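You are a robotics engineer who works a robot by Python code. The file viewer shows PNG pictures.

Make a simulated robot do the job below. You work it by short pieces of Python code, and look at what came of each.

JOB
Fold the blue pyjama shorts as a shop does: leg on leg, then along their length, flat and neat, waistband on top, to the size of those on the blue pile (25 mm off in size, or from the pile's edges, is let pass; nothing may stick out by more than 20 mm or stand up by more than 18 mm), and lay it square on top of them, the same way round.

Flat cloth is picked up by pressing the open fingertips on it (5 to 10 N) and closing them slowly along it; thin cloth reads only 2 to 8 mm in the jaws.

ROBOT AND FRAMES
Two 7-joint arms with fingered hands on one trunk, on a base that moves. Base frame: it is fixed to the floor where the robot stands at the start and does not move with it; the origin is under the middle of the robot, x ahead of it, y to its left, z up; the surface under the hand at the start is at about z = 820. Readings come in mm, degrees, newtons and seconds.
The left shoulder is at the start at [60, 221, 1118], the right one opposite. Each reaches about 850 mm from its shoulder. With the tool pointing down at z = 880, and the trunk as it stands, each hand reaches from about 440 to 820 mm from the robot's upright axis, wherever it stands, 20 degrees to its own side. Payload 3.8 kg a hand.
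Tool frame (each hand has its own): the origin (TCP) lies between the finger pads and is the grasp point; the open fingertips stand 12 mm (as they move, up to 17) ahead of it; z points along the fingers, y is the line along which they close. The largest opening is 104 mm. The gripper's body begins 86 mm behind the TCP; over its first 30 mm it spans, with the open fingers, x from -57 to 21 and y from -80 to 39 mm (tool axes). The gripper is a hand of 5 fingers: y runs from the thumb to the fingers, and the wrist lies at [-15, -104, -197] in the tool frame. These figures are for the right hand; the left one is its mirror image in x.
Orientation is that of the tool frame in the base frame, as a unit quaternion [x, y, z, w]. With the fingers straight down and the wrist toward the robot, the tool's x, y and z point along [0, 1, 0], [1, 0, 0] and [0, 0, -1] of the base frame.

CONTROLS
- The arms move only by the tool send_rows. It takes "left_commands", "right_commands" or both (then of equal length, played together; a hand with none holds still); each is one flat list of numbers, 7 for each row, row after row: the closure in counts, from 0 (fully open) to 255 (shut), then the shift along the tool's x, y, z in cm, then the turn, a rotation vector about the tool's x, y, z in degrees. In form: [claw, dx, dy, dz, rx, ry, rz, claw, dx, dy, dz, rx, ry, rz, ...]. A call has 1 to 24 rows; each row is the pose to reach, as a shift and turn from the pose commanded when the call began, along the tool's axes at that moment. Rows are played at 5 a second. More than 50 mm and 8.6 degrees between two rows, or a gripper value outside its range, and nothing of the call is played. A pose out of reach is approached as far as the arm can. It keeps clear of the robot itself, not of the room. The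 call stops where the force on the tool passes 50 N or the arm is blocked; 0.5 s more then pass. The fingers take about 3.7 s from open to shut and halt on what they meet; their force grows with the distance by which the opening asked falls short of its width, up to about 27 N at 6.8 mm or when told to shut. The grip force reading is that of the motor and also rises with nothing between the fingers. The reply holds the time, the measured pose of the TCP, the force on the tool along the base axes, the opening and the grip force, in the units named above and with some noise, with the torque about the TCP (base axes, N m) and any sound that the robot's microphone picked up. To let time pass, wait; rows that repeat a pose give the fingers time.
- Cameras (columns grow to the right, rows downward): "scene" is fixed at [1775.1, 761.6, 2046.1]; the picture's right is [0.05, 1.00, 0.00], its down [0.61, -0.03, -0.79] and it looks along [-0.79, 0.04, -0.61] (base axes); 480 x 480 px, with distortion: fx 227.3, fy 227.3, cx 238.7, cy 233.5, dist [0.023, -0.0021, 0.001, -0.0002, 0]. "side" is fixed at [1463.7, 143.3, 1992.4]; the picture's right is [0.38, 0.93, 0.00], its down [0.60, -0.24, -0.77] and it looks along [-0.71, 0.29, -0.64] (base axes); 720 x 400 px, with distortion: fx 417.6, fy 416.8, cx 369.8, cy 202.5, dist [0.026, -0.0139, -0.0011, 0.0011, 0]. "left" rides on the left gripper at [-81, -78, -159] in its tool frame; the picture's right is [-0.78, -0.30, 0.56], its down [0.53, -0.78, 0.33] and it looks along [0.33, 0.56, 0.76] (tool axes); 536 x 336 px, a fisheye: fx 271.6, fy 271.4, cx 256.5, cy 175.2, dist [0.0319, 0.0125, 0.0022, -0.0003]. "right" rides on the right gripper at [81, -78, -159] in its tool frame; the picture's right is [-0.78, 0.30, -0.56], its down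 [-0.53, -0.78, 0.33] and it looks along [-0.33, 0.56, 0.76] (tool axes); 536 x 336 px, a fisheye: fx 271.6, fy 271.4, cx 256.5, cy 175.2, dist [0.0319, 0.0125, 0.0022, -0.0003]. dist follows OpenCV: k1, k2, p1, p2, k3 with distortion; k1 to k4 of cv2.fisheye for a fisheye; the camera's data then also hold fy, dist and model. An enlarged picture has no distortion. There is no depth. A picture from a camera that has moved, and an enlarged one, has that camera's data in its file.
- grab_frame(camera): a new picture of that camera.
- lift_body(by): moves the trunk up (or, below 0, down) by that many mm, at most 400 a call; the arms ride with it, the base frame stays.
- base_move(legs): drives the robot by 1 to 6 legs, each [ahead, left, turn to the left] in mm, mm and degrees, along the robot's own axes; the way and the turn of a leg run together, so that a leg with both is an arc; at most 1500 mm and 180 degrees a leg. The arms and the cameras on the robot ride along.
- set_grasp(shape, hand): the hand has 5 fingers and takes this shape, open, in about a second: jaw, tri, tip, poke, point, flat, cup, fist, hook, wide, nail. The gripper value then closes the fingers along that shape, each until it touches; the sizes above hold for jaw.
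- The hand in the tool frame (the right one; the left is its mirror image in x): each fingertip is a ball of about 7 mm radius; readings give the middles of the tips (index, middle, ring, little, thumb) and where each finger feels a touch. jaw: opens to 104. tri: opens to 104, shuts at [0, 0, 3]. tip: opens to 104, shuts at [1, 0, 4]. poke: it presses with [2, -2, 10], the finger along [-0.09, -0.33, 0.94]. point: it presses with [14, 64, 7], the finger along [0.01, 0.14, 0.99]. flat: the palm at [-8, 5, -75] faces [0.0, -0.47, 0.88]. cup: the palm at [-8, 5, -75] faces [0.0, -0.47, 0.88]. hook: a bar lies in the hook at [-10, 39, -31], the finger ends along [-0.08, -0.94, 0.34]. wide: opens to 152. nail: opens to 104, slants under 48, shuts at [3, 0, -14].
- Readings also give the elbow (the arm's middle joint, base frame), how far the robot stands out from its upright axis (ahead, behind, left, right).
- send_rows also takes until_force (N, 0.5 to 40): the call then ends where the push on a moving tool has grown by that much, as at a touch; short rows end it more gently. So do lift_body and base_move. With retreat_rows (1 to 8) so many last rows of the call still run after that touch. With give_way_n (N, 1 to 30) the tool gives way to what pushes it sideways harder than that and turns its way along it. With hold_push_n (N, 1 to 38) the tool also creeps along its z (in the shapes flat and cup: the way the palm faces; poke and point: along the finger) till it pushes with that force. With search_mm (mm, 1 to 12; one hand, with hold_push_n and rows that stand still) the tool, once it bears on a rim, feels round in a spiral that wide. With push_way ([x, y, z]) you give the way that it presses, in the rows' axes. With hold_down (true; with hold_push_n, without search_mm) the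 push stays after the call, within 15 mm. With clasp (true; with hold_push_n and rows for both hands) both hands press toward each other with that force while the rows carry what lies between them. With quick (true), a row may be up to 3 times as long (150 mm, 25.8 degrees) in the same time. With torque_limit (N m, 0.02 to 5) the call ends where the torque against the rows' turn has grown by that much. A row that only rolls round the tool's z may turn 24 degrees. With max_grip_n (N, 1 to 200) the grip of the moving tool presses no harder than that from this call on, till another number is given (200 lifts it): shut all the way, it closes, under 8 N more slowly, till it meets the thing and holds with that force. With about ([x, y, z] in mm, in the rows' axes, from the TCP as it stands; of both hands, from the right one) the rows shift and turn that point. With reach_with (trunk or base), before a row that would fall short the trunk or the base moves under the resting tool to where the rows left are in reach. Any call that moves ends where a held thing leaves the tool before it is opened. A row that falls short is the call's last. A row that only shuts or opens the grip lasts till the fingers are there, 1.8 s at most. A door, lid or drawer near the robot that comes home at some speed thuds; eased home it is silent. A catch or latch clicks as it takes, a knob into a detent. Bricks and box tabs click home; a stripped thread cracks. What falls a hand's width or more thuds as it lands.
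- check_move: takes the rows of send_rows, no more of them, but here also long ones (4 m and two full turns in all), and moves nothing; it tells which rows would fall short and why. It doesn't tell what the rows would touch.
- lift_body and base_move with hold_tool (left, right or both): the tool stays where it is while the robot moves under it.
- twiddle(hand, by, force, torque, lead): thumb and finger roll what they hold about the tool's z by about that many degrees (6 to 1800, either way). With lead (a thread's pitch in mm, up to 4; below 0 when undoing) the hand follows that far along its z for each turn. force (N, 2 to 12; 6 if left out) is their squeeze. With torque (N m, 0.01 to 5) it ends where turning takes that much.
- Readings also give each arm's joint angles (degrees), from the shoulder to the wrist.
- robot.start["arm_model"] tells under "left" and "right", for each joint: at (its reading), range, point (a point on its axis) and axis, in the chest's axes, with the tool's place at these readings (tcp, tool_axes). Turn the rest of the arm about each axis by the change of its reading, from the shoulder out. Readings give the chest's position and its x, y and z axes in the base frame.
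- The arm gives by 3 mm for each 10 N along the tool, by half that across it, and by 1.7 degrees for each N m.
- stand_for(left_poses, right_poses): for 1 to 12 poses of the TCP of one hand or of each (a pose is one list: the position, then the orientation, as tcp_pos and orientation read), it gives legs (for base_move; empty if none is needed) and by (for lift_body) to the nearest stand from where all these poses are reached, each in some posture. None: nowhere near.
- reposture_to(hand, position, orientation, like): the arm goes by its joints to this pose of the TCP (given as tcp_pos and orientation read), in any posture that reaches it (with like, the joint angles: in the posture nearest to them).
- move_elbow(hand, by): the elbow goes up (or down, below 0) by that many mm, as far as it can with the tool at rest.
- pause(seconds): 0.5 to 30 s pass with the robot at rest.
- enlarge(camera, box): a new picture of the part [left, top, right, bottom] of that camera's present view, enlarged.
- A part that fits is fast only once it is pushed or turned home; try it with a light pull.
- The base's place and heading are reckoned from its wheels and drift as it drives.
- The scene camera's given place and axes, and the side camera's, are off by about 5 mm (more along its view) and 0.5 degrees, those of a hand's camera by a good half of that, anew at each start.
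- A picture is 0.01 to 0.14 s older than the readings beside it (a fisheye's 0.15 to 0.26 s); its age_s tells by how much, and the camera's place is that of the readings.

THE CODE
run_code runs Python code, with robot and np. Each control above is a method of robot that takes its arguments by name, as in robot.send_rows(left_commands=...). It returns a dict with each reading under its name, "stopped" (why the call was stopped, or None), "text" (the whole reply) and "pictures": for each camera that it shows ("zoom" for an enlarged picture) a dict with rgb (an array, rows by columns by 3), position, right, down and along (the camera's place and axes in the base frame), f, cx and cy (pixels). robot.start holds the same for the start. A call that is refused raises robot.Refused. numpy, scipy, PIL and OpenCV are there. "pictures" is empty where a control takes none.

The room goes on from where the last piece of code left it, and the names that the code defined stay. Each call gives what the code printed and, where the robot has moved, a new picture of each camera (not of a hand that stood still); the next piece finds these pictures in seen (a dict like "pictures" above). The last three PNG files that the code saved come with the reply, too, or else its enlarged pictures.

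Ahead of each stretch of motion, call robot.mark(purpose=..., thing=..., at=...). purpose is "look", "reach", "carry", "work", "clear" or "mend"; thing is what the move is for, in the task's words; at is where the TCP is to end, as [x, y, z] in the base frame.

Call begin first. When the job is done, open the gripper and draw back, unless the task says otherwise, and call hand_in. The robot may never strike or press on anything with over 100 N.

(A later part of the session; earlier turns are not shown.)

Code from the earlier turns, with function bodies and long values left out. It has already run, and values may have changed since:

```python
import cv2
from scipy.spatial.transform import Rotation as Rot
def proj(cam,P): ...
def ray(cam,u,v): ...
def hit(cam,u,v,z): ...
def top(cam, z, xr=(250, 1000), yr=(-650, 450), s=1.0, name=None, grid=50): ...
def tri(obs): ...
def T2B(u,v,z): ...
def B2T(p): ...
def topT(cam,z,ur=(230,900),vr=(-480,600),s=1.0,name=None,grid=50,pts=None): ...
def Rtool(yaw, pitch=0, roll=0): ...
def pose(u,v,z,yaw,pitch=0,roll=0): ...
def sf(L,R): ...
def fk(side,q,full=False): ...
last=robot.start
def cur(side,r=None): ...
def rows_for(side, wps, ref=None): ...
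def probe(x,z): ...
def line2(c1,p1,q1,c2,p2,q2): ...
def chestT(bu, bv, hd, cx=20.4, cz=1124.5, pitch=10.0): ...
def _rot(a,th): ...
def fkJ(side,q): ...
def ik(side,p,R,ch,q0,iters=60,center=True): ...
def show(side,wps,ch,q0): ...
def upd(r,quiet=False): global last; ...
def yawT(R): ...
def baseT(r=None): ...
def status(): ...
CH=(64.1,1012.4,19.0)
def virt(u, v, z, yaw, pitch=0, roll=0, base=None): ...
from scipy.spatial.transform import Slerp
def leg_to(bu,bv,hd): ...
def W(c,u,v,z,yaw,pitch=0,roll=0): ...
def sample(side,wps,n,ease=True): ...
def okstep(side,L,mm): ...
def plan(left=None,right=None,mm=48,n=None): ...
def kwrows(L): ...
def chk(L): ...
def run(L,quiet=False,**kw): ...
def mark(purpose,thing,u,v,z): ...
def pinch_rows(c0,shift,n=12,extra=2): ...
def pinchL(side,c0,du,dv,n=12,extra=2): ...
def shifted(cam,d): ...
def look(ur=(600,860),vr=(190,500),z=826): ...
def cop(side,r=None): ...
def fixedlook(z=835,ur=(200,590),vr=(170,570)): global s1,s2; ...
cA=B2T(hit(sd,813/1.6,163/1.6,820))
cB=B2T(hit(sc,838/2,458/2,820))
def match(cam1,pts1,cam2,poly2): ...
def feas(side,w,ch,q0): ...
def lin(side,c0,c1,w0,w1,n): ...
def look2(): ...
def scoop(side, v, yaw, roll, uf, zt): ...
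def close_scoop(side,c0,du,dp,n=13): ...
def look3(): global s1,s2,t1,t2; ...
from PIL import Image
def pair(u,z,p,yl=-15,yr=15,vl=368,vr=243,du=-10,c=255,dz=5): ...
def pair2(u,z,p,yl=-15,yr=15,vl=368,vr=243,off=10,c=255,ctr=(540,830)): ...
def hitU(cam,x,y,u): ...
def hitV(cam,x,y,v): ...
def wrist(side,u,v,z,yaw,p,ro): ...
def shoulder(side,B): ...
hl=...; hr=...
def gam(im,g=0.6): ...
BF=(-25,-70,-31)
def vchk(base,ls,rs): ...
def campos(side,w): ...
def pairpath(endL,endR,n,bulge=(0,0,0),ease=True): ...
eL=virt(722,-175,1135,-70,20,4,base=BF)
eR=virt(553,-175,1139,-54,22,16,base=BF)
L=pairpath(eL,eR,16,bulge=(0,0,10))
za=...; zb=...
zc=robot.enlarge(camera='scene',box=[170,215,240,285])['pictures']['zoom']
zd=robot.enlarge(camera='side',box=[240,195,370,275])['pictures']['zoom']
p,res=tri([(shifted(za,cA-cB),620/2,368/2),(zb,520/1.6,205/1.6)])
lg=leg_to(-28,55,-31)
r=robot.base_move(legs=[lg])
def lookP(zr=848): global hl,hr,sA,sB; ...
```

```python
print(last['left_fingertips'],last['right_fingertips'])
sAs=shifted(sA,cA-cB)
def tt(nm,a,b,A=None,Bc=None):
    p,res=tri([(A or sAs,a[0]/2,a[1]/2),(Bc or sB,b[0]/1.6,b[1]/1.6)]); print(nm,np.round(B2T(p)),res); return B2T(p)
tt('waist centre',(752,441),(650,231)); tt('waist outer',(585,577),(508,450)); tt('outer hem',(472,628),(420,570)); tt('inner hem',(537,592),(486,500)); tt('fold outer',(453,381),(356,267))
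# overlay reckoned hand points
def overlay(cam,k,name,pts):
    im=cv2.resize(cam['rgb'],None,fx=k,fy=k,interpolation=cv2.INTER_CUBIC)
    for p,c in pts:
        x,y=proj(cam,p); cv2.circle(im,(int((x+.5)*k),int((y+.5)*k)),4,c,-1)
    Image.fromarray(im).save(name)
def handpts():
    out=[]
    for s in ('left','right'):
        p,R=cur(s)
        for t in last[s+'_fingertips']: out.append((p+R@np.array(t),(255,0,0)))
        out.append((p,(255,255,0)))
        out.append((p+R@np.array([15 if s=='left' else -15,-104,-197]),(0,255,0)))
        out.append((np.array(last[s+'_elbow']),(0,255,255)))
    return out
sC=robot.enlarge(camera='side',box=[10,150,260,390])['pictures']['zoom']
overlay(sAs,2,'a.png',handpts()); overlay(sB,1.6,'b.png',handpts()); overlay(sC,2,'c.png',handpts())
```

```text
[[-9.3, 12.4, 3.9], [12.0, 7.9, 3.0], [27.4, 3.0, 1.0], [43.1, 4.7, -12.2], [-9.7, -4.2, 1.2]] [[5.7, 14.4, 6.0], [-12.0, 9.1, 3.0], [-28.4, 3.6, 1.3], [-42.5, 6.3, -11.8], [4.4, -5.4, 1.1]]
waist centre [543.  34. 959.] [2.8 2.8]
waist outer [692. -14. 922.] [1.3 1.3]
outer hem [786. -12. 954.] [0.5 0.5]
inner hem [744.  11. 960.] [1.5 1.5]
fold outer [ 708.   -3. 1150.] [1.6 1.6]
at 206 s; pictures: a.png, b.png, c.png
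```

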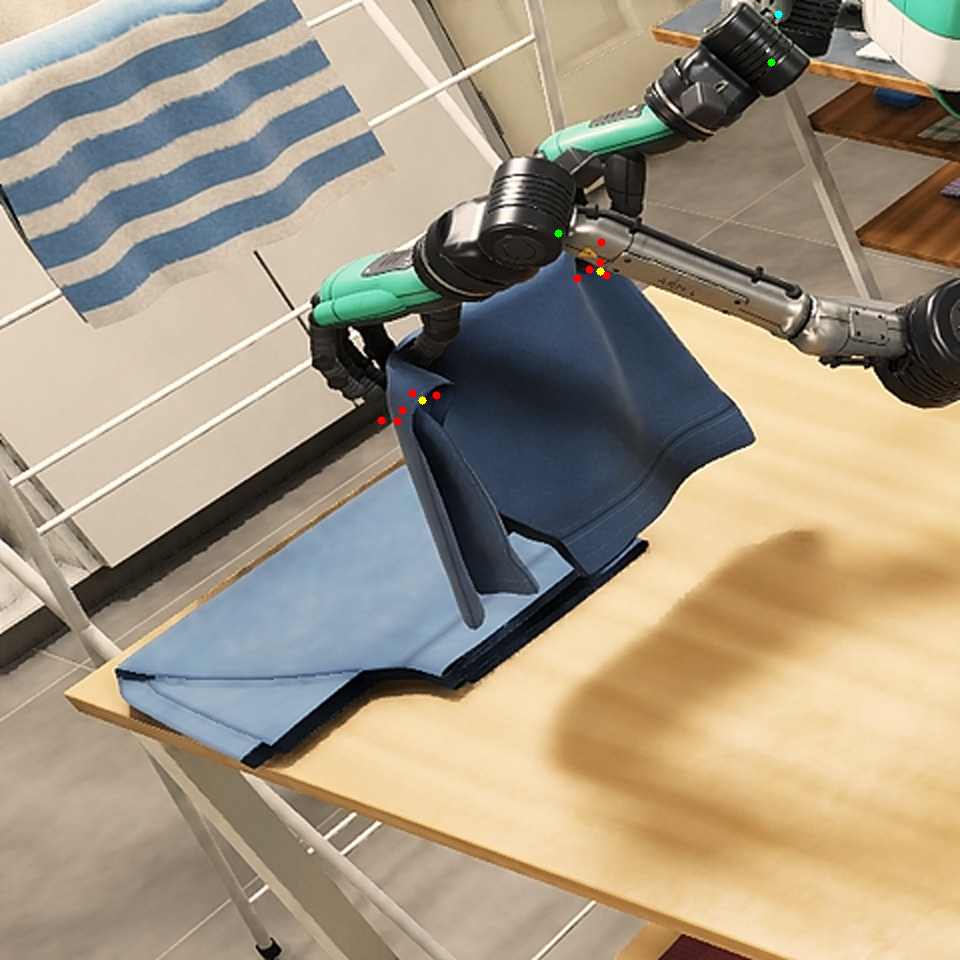

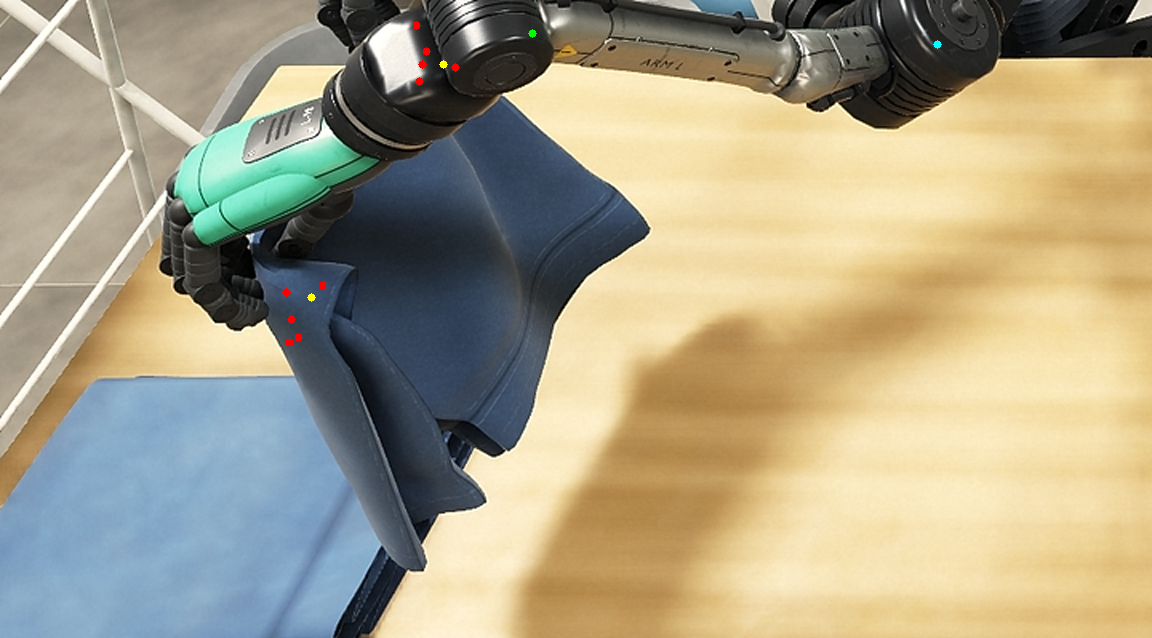

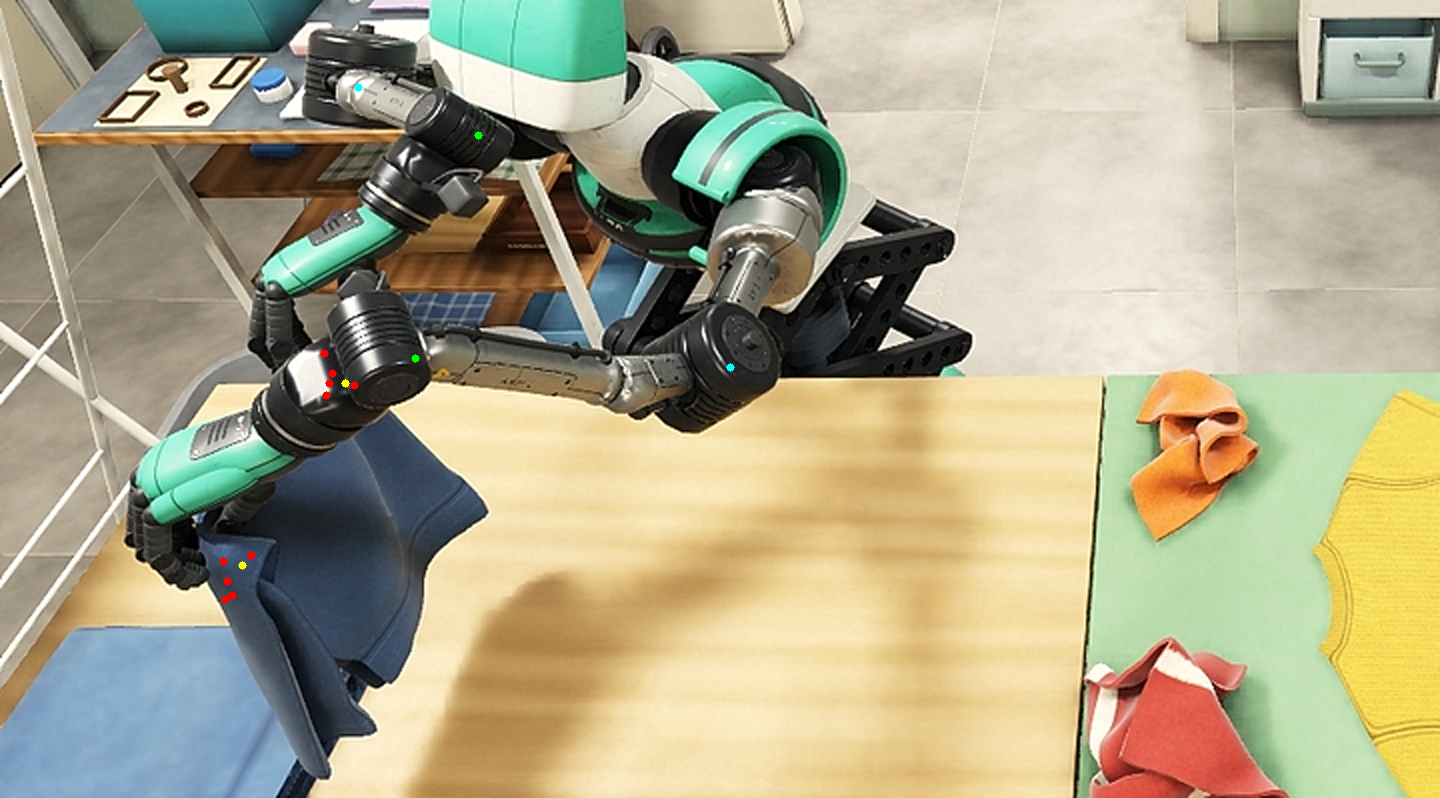

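```python
e1=robot.enlarge(camera='scene',box=[36,225,72,261])['pictures']['zoom']; e2=robot.enlarge(camera='side',box=[28,282,100,342])['pictures']['zoom']
e3=robot.enlarge(camera='left',box=[200,100,536,336])['pictures']['zoom']; e4=robot.enlarge(camera='right',box=[40,70,310,336])['pictures']['zoom']
def up(c,k,g=0.7): return cv2.resize(gam(c['rgb'],g),None,fx=k,fy=k,interpolation=cv2.INTER_CUBIC)
Image.fromarray(up(e1,2)).save('a.png'); Image.fromarray(up(e2,1.6)).save('b.png'); Image.fromarray(np.hstack([up(e3,1.6),up(e4,1.6)])).save('c.png')
```

```text
at 207 s; pictures: a.png, b.png, c.png
```

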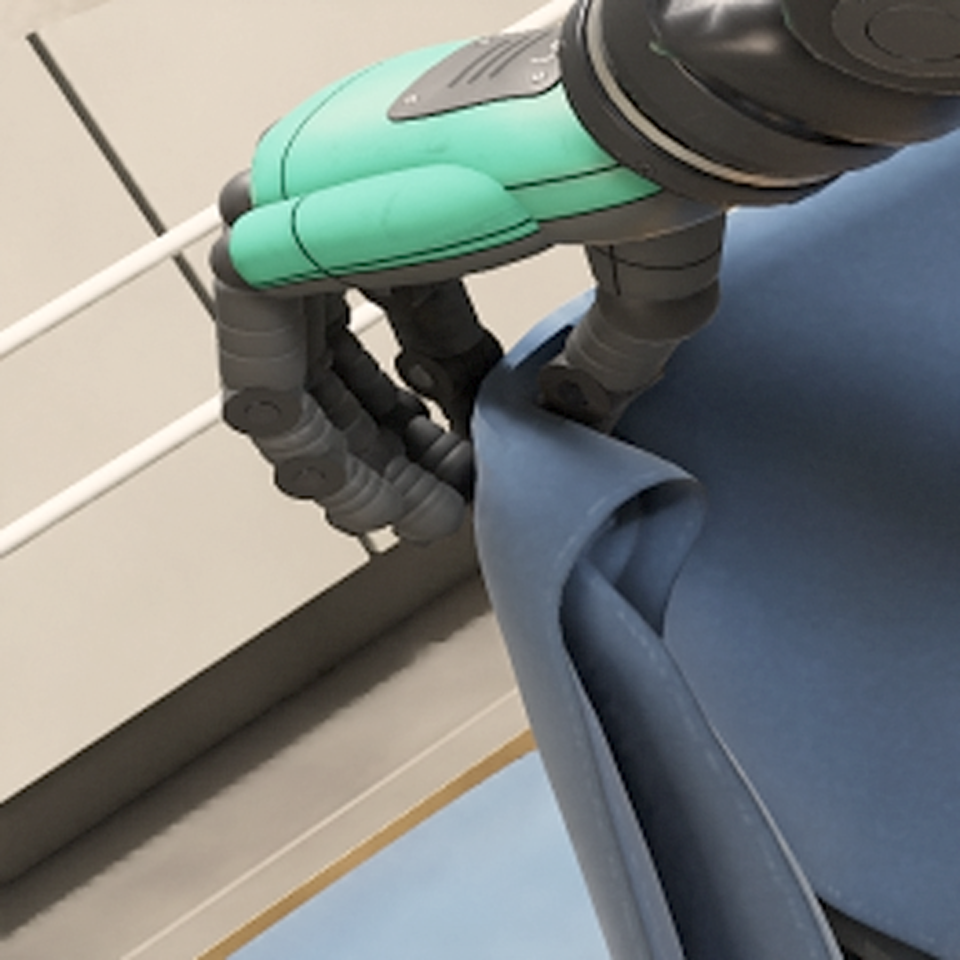

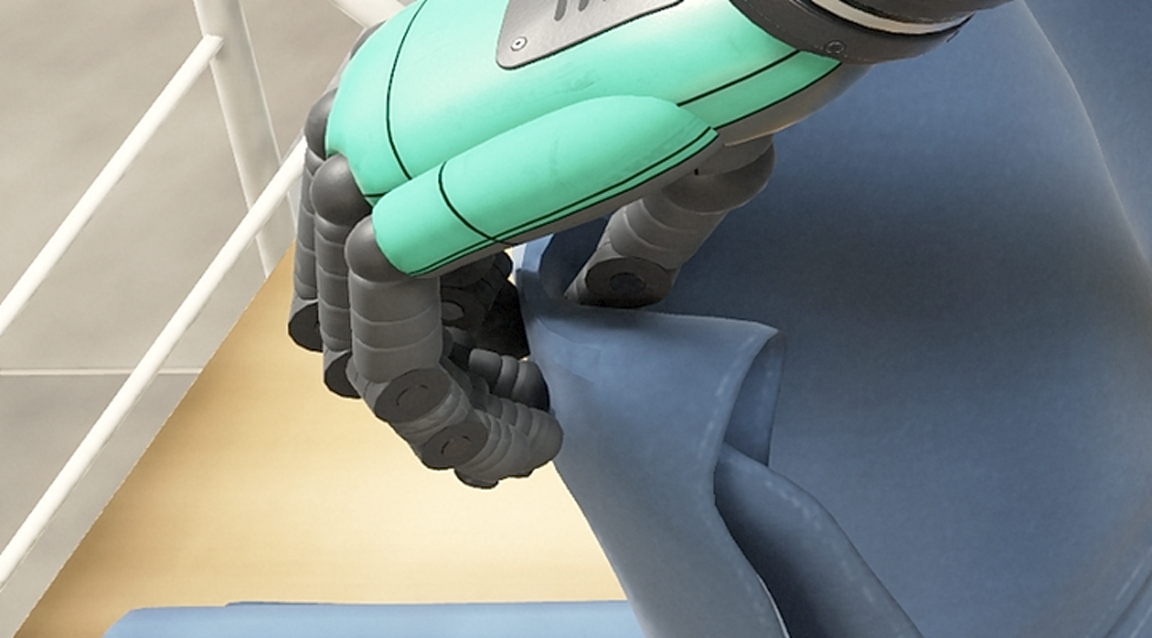

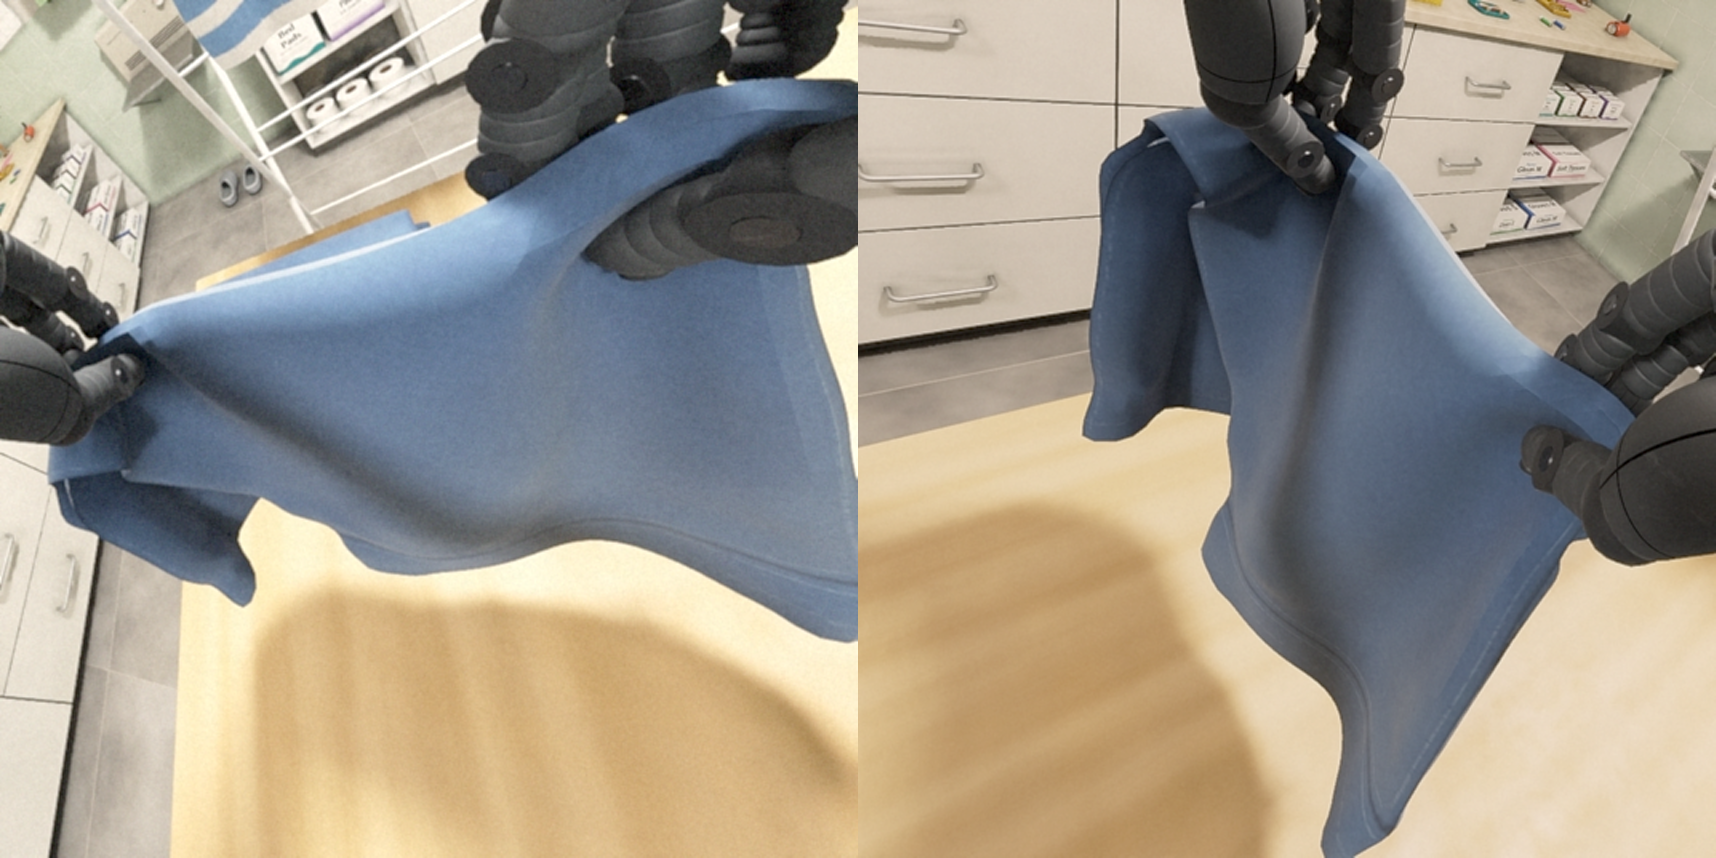

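```python
e1s=shifted(e1,cA-cB)
p,R=cur('left'); ft=last['left_fingertips']
for nm,a,b,k in (('ring',(432,512),(537,438),2),('little',(372,505),(500,452),3)):
    q=tt(nm,a,b,e1s,e2); rk=B2T(p+R@np.array(ft[k])); print('   reck',np.round(rk),'diff',np.round(rk-q,1), 'side-only',np.round(rk-B2T(hit(e2,b[0]/1.6,b[1]/1.6,rk[2]+2)),1),'scene-only',np.round(rk-B2T(hit(e1s,a[0]/2,a[1]/2,rk[2]+2)),1))
print('pile corner by left cam',B2T(hit(e3,410/1.6,210/1.6,848)),'table far right corner',B2T(hit(e3,198/1.6,277/1.6,818)))
print('pile corner side',B2T(hit(sB,95/1.6,379/1.6,846)),'scene',B2T(hit(sAs,120/2,670/2,846)),'table corner scene',B2T(hit(sAs,66/2,693/2,820)))
```

```text
ring [ 743.  -35. 1159.] [0.5 0.5]
   reck [ 746.  -23. 1137.] diff [  2.5  12.  -21.6] side-only [15.2 28.4 -2. ] scene-only [17.2 43.1 -2. ]
little [ 754.  -31. 1170.] [0.6 0.6]
   reck [ 758.  -14. 1151.] diff [  3.6  16.4 -19.5] side-only [14.7 31.1 -2. ] scene-only [17.  44.7 -2. ]
pile corner by left cam [ 619.67868593 -356.65998976  848.        ] table far right corner [ 910.60995882 -406.48072625  818.        ]
pile corner side [ 587.88124071 -384.68042039  846.        ] scene [ 858.84378199 -390.24335217  846.        ] table corner scene [ 880.76634397 -445.43409612  820.        ]
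at 207 s; pictures: none, as the robot has not moved
```

```python
OFF=dict(du=15,dv=31,dl=2.7)
def t2r(u,v):
    k=np.radians(OFF['dl']); return u+OFF['du']+k*(-25-v), v+OFF['dv']+k*(u-750)
def r2t(u,v):
    a=np.array([u,v],float); x=a.copy()
    for i in range(5): x+=a-np.array(t2r(*x))
    return x
def Tw(u,v,z,yaw,p,ro): 
    a,b=t2r(u,v); return (a,b,z,yaw+OFF['dl'],p,ro)
print('now true',r2t(*B2T(cur('left')[0])[:2]),r2t(*B2T(cur('right')[0])[:2]),'base',r2t(*baseT()[:2]))
ls=[Tw(760,-60,1110,-71,20,5),Tw(784,-62,1068,-71,20,7),Tw(785,-106,1005,-71,19,8)]
rs=[Tw(593,-60,1114,-56,22,16),Tw(617,-62,1072,-57,22,17),Tw(618,-106,1009,-62,20,17)]
L=plan(left=[W(255,*w) for w in ls],right=[W(255,*w) for w in rs],mm=18); chk(L)
ch=chestT(*baseT(),*CH); show('left',ls,ch,last['left_joint angles']); show('right',rs,ch,last['right_joint angles'])
BF=(-19,-64,-29.8)
ls2=[Tw(789,-229,1005,-71,19,8),Tw(789,-295,935,-68,19,10),Tw(789,-345,868,-65,20,12)]
rs2=[Tw(622,-229,1009,-62,20,17),Tw(622,-295,939,-66,18,17),Tw(622,-345,872,-69,16,17)]
vchk(BF,ls2,rs2); ch=chestT(*BF,*CH); show('left',ls2,ch,last['left_joint angles']); show('right',rs2,ch,last['right_joint angles'])
```

```text
now true [702.55279879 -59.10214602] [534.50735129 -54.90343215] base [-39.81261216  65.27532577]
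14 rows: right hand would fall short: row 2, 3, 4, 5, 6, 7, 8, 9, 10, 11, 12, 13, 14 (row 2: the arm would meet the robot's body; short by 6.0 mm and 0.0 degrees; no clear posture reaches the last pose from here; it does with the base 100.0 mm ahead and 0.0 to the left; it does with the tool turned by [11.0, -7.0, 7.0] degrees about the base axes; with reach_with the robot looks for a place from which the rows are in reach)
l (np.float64(776.6493361431346), np.float64(-28.528761101961532), 1110, -68.3, 20, 5) err 0 [121, 34, -43, 36, 82, -81, -38] elb [453, 205, 1075] wr [713, 125, 1260]
l (np.float64(800.7435839227423), np.float64(-29.397787746669206), 1068, -68.3, 20, 7) err 0 [117, 34, -44, 36, 83, -76, -42] elb [457, 206, 1056] wr [731, 121, 1218]
l (np.float64(803.8170350741116), np.float64(-73.35066385686535), 1005, -68.3, 19, 8) err 0 [108, 34, -46, 43, 82, -68, -38] elb [462, 200, 1018] wr [732, 73, 1158]
r (np.float64(609.6493361431346), np.float64(-36.39845069920396), 1114, -53.3, 22, 16) err 92 [145, -21, -86, 38, 61, -90, 89] elb [199, -174, 1154] wr [462, -19, 1278]
r (np.float64(633.7435839227423), np.float64(-37.26747734391164), 1072, -54.3, 22, 17) err 113 [139, -21, -88, 37, 56, -87, 93] elb [212, -181, 1130] wr [489, -37, 1235]
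r (np.float64(636.8170350741116), np.float64(-81.2203534541078), 1009, -59.3, 20, 17) err 48 [130, -21, -89, 44, 51, -89, 99] elb [227, -190, 1095] wr [501, -18, 1157]
right hand would fall short: row 1 (row 1: joint 2 at its end (1 is at the shoulder); short by 25.0 mm and 1.0 degrees; another posture of the arm reaches the last pose; with reach_with the robot looks for a place from which the rows are in reach)
l (np.float64(813.6132735199848), np.float64(-196.16216829764997), 1005, -68.3, 19, 8) err 0 [107, 33, -41, 44, 78, -70, -38] elb [472, 73, 1013] wr [742, -49, 1158]
l (np.float64(816.7234502470386), np.float64(-262.16216829765), 935, -65.3, 19, 10) err 0 [100, 28, -45, 46, 72, -58, -31] elb [470, 48, 980] wr [731, -122, 1087]
l (np.float64(819.079644737231), np.float64(-312.16216829765), 868, -62.3, 20, 12) err 0 [95, 22, -49, 44, 65, -47, -25] elb [463, 20, 954] wr [719, -178, 1016]
r (np.float64(646.6132735199848), np.float64(-204.0318578948924), 1009, -59.3, 20, 17) err 48 [130, -21, -89, 44, 51, -89, 99] elb [237, -313, 1095] wr [511, -141, 1157]
r (np.float64(649.7234502470386), np.float64(-270.0318578948924), 939, -63.3, 18, 17) err 0 [121, -15, -91, 54, 45, -89, 105] elb [244, -348, 1056] wr [515, -163, 1082]
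r (np.float64(652.079644737231), np.float64(-320.0318578948924), 872, -66.3, 16, 17) err 0 [112, -9, -90, 56, 37, -87, 107] elb [243, -380, 1013] wr [525, -211, 1020]
at 207 s; pictures: scene, side
```

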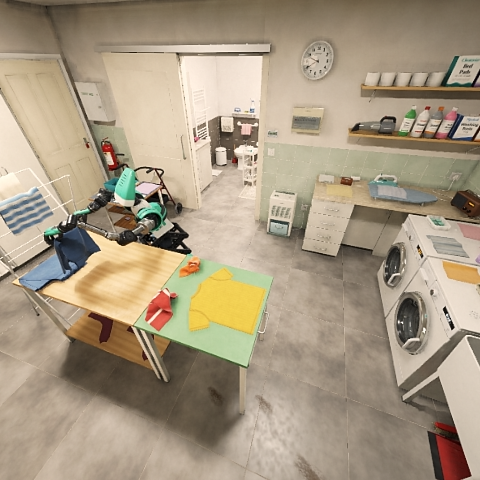

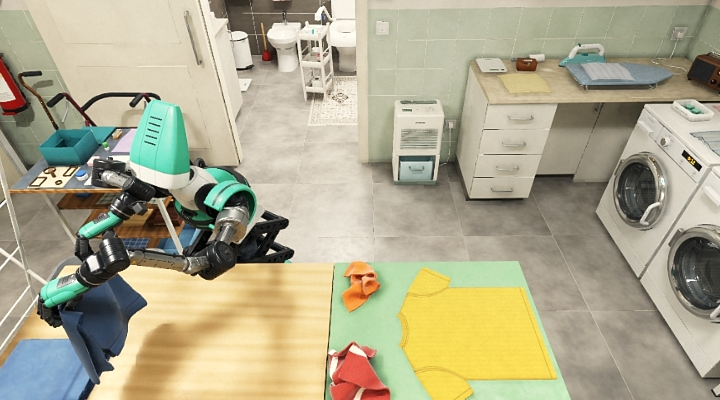

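```python
ch=chestT(*baseT(),*CH)
for pos in ((600,-62,1072),(612,-85,1040),(618,-106,1009)):
    res=[]
    for yaw in (-42,-50,-58):
        for p in (0,10,20):
            for ro in (14,22):
                e,q,pts=feas('right',Tw(*pos,yaw,p,ro),ch,last['right_joint angles'])
                if e<1: res.append((yaw,p,ro,int(q[1]),int(q[3]),int(q[5])))
    print(pos,res)
```

```text
(600, -62, 1072) [(-42, 0, 22, -19, 39, -79), (-42, 10, 22, -14, 53, -78), (-42, 20, 14, -18, 53, -82), (-42, 20, 22, -12, 63, -78), (-50, 10, 22, -19, 48, -82), (-50, 20, 22, -17, 57, -83)]
(612, -85, 1040) [(-42, 0, 22, -16, 43, -77), (-42, 10, 14, -19, 44, -79), (-42, 10, 22, -11, 56, -76), (-42, 20, 14, -15, 56, -80), (-42, 20, 22, -9, 65, -76), (-50, 0, 22, -19, 39, -80), (-50, 10, 22, -16, 51, -80), (-50, 20, 22, -14, 60, -81), (-58, 20, 22, -20, 52, -86)]
(618, -106, 1009) [(-42, 0, 22, -12, 48, -75), (-42, 10, 14, -15, 49, -78), (-42, 10, 22, -8, 60, -74), (-42, 20, 14, -12, 60, -78), (-42, 20, 22, -6, 68, -74), (-50, 0, 22, -15, 45, -78), (-50, 10, 14, -20, 42, -82), (-50, 10, 22, -12, 56, -78), (-50, 20, 14, -18, 53, -83), (-50, 20, 22, -11, 64, -80), (-58, 0, 22, -19, 40, -82), (-58, 10, 22, -17, 50, -83), (-58, 20, 22, -16, 57, -85)]
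at 207 s; pictures: none, as the robot has not moved
```

```python
ls=[Tw(752,-68,1112,-71,20,5),Tw(785,-90,1068,-71,19,6),Tw(789,-130,1030,-71,18,8),Tw(789,-180,995,-69,19,10),Tw(789,-228,965,-66,20,11)]
rs=[Tw(585,-68,1116,-51,22,19),Tw(618,-90,1072,-49,21,21),Tw(622,-130,1034,-53,19,20),Tw(622,-180,999,-56,18,19),Tw(622,-228,969,-57,18,19)]
L=plan(left=[W(255,*w) for w in ls],right=[W(255,*w) for w in rs],mm=18); chk(L)
ch=chestT(*baseT(),*CH)
rnd=lambda ws:[tuple(round(float(x),1) for x in w) for w in ws]
show('left',rnd(ls),ch,last['left_joint angles']); show('right',rnd(rs),ch,last['right_joint angles'])
BF=(-15,-62,-29.0)
ls2=[ls[-1],Tw(789,-295,920,-66,20,11),Tw(789,-345,868,-65,20,12)]
rs2=[rs[-1],Tw(622,-295,924,-65,17,17),Tw(622,-345,872,-69,14,17)]
vchk(BF,ls2,rs2); ch=chestT(*BF,*CH); show('left',rnd(ls2),ch,last['left_joint angles']); show('right',rnd(rs2),ch,last['right_joint angles'])
print(r2t(*BF[:2]))
```

```text
20 rows: every row is in reach
l (769.0, -36.9, 1112.0, -68.3, 20.0, 5.0) err 0 [120, 34, -44, 40, 82, -80, -35] elb [454, 208, 1071] wr [706, 116, 1262]
l (803.1, -57.4, 1068.0, -68.3, 19.0, 6.0) err 0 [122, 26, -44, 23, 81, -75, -46] elb [449, 168, 1081] wr [737, 92, 1221]
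l (808.9, -97.2, 1030.0, -68.3, 18.0, 8.0) err 0 [117, 24, -45, 26, 78, -70, -44] elb [452, 152, 1060] wr [738, 47, 1185]
l (811.3, -147.2, 995.0, -66.3, 19.0, 10.0) err 0 [112, 21, -46, 31, 74, -61, -38] elb [454, 137, 1034] wr [728, -6, 1147]
l (813.6, -195.2, 965.0, -63.3, 20.0, 11.0) err 0 [111, 15, -48, 25, 71, -53, -34] elb [444, 103, 1029] wr [719, -58, 1114]
r (602.0, -44.8, 1116.0, -48.3, 22.0, 19.0) err 0 [142, -19, -83, 53, 58, -87, 92] elb [202, -187, 1148] wr [434, 26, 1245]
r (636.1, -65.2, 1072.0, -46.3, 21.0, 21.0) err 0 [134, -16, -84, 54, 53, -80, 92] elb [216, -209, 1119] wr [463, -7, 1202]
r (641.9, -105.0, 1034.0, -50.3, 19.0, 20.0) err 0 [130, -13, -86, 56, 51, -82, 94] elb [221, -229, 1100] wr [479, -36, 1170]
r (644.3, -155.0, 999.0, -53.3, 18.0, 19.0) err 0 [125, -8, -86, 60, 48, -82, 96] elb [221, -260, 1081] wr [489, -77, 1139]
r (646.6, -203.0, 969.0, -54.3, 18.0, 19.0) err 0 [120, -1, -86, 64, 43, -80, 95] elb [215, -293, 1058] wr [492, -122, 1109]
every row is in reach
l (813.6, -195.2, 965.0, -63.3, 20.0, 11.0) err 0 [97, 38, -42, 60, 72, -62, -26] elb [472, 107, 971] wr [719, -58, 1114]
l (816.7, -262.2, 920.0, -63.3, 20.0, 11.0) err 0 [97, 29, -45, 52, 68, -55, -26] elb [472, 61, 963] wr [722, -125, 1069]
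l (819.1, -312.2, 868.0, -62.3, 20.0, 12.0) err 0 [95, 21, -48, 44, 64, -47, -25] elb [464, 21, 953] wr [719, -178, 1016]
r (646.6, -203.0, 969.0, -54.3, 18.0, 19.0) err 0 [125, -15, -90, 60, 48, -87, 104] elb [248, -341, 1077] wr [492, -122, 1109]
r (649.7, -270.0, 924.0, -62.3, 17.0, 17.0) err 0 [120, -11, -92, 59, 45, -89, 106] elb [250, -362, 1052] wr [514, -167, 1070]
r (652.1, -320.0, 872.0, -66.3, 14.0, 17.0) err 0 [113, -7, -91, 59, 41, -87, 108] elb [247, -388, 1019] wr [528, -215, 1026]
[-31.46904803 -56.17414259]
at 207 s; pictures: scene, side
```

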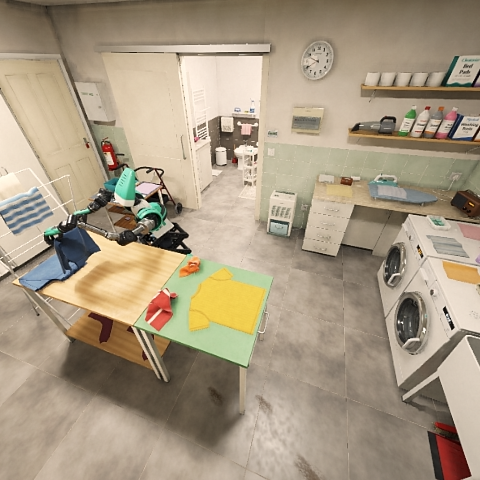

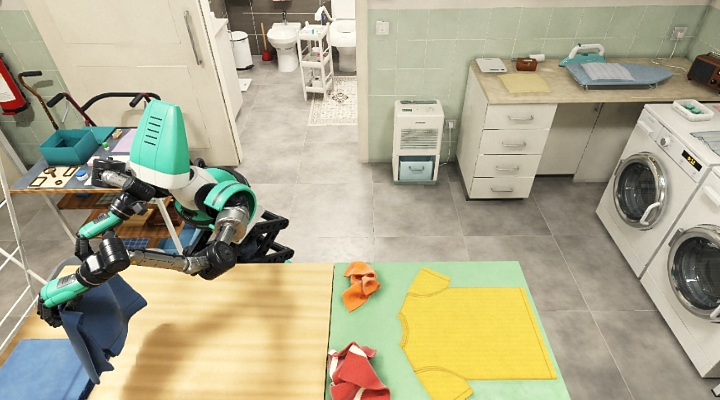

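```python
ls=[Tw(748,-66,1112,-70,21,6),Tw(780,-86,1068,-68,22,8),Tw(784,-124,1030,-68,21,9),Tw(785,-172,995,-67,21,10),Tw(785,-220,966,-65,21,11)]
rs=[Tw(581,-66,1116,-51,22,19),Tw(613,-86,1072,-49,21,21),Tw(617,-124,1034,-53,19,20),Tw(618,-172,999,-56,18,19),Tw(618,-220,970,-57,18,19)]
L=plan(left=[W(255,*w) for w in ls],right=[W(255,*w) for w in rs],n=20)
if chk(L):
    mark('carry','blue pyjama shorts onto the blue pile',*ls[-1][:3])
    run(L)
    lookP()
```

```text
20 rows: every row is in reach
t 211.9 stopped None base [-29.1  59.1 -29.7] chest [33.2, 14.1, 1014.0] pitch 18.9
  left [ 809.6 -188.7  965.7] yaw -62.4 zT [ 0.33 -0.22 -0.92] w 1.4 g 26.8 F [-1.7, 1.0, -1.1] q [106, 18, -43, 36, 64, -55, -29] elb [451.0, 121.0, 1007.0]
  right [ 642.5 -195.5  969.9] yaw -53.9 zT [ 0.43 -0.04 -0.9 ] w 3.2 g 27.2 F [1.4, -1.3, -1.1] q [126, -2, -95, 66, 52, -77, 100] elb [209.0, -291.0, 1087.0]
at 212 s; pictures: scene, right, left, side, a.png, b.png, c.png
```

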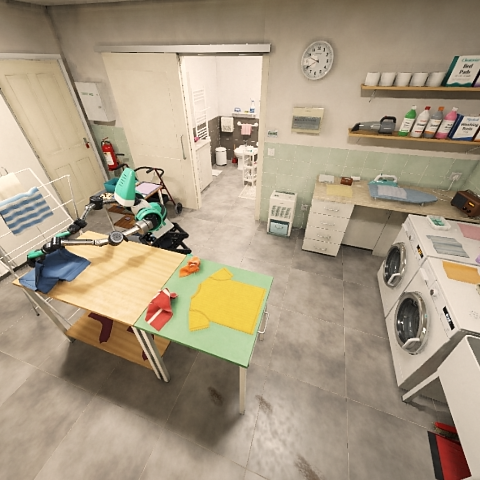

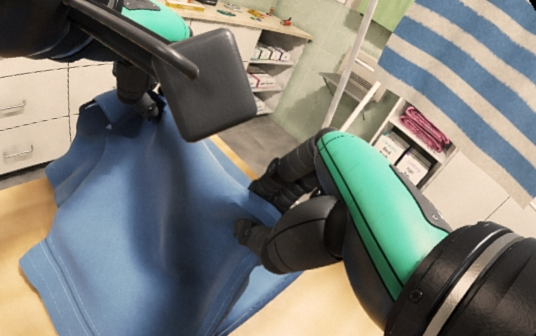

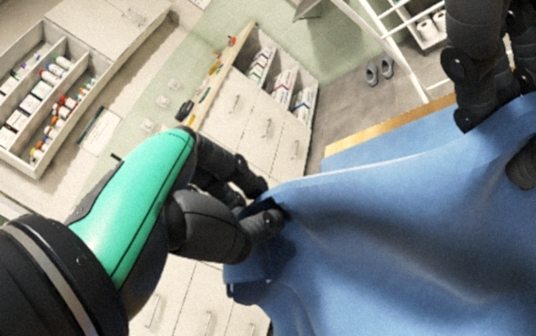

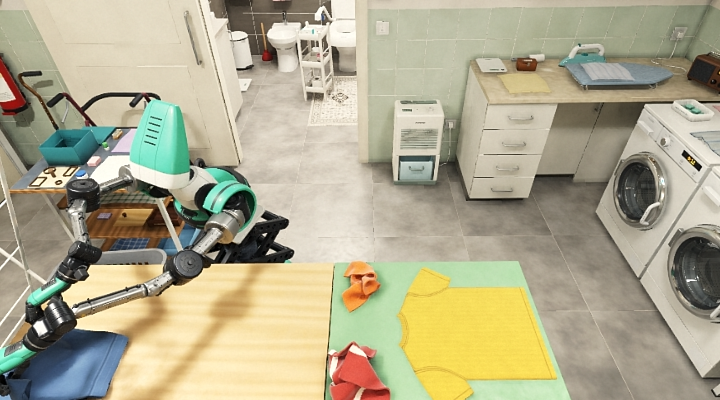

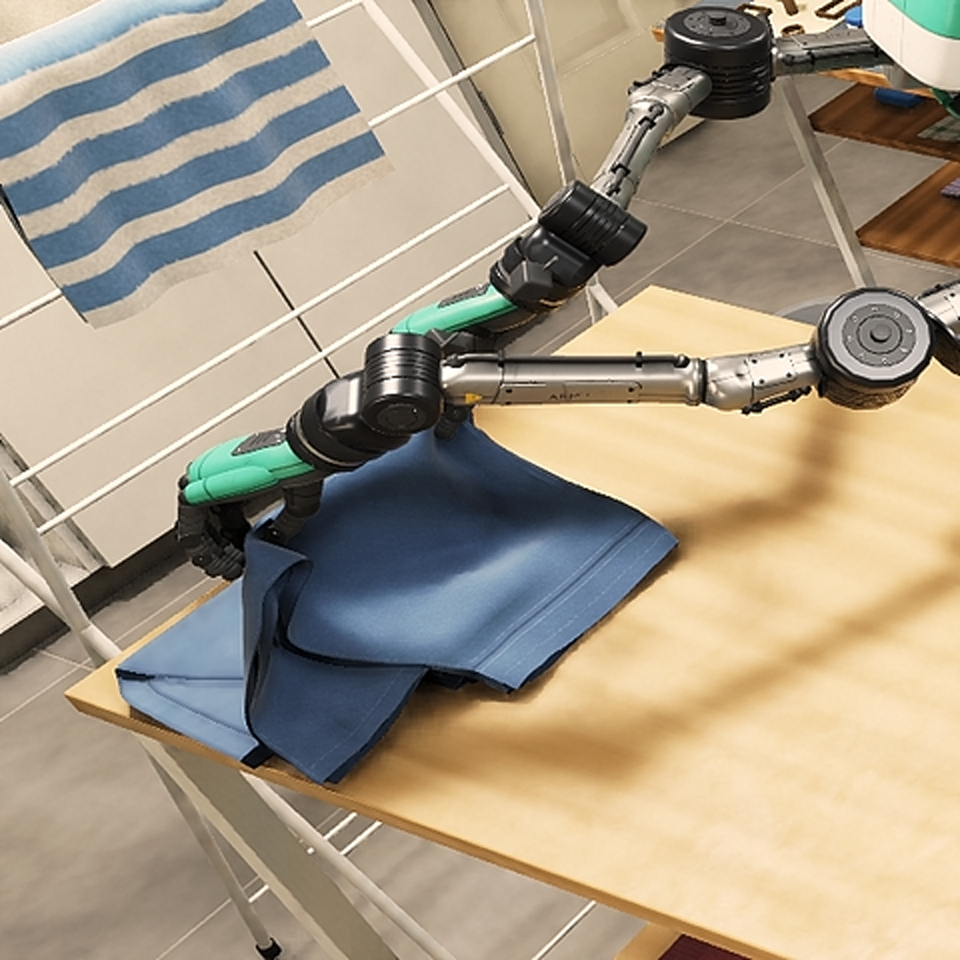

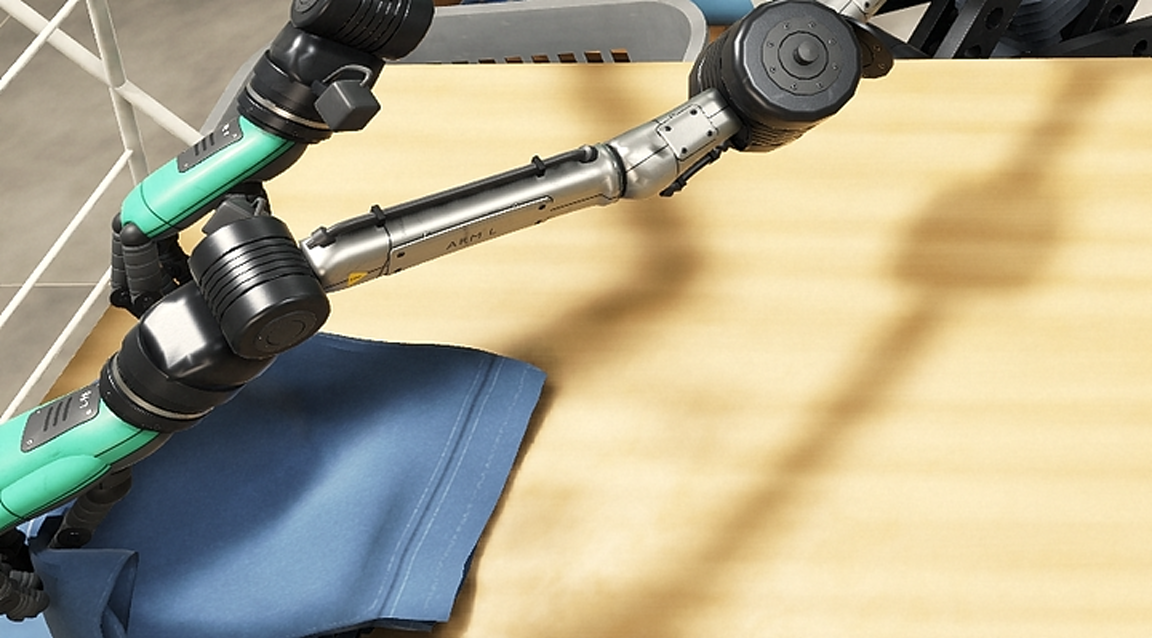

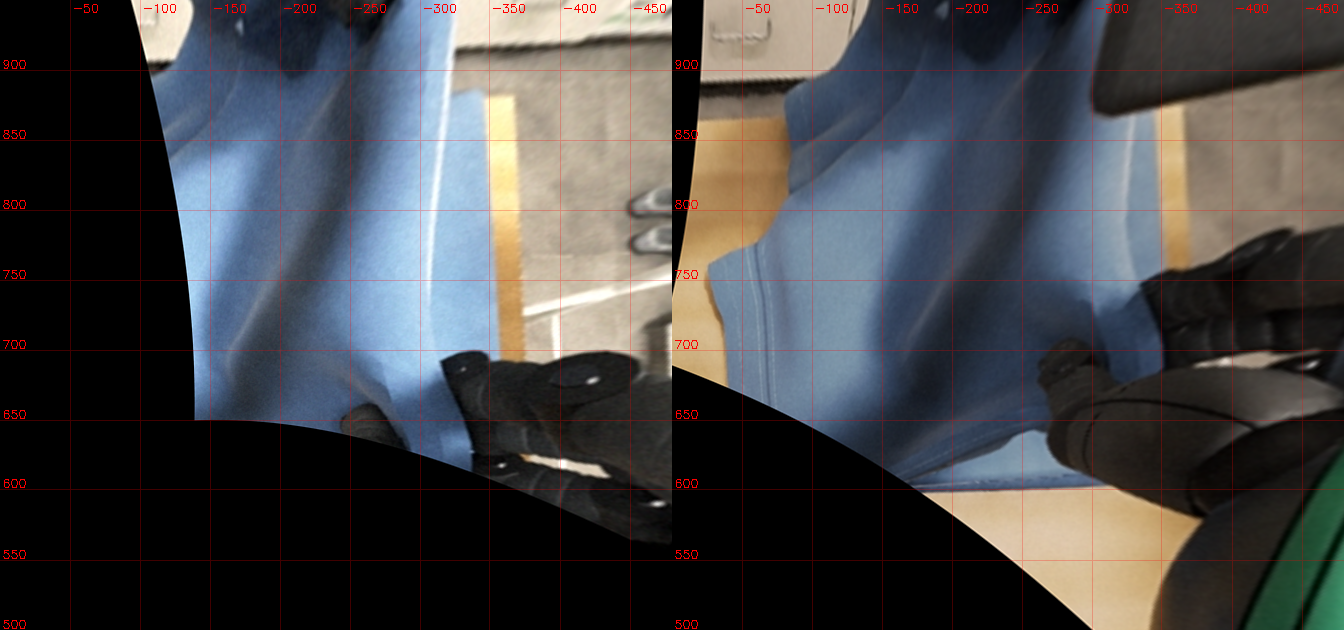

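```python
PILE_side=[(584,-118),(776,-119),(776,-152),(794,-190),(877,-190),(872,-345),(858,-388),(586,-386)]
PILE_scene=[(582,-127),(776,-129),(777,-160),(794,-196),(876,-192),(866,-345),(858,-399),(583,-399)]
def viewP(z=846,name='a.png',ur=(530,930),vr=(-450,-30),s=1.7,g=1.0):
    global pA,pB
    pA=robot.enlarge(camera='scene',box=[12,232,100,306])['pictures']['zoom']; pB=robot.enlarge(camera='side',box=[0,315,150,400])['pictures']['zoom']
    ims=[]
    for cam,pl in ((pB,PILE_side),(shifted(pA,cA-cB),PILE_scene)):
        im=gam(topT(cam,z,ur=ur,vr=vr,s=s),g).copy()
        pts=np.array([[(vr[1]-p[1])*s,(ur[1]-p[0])*s] for p in pl],np.int32)
        cv2.polylines(im,[pts],True,(255,255,0),1); ims.append(im)
    Image.fromarray(np.hstack(ims)).save(name)
    Image.fromarray(up(pA,2,.8)).save('b.png'); Image.fromarray(up(pB,1.6,.8)).save('c.png')
viewP()
```

```text
at 212 s; pictures: a.png, b.png, c.png
```

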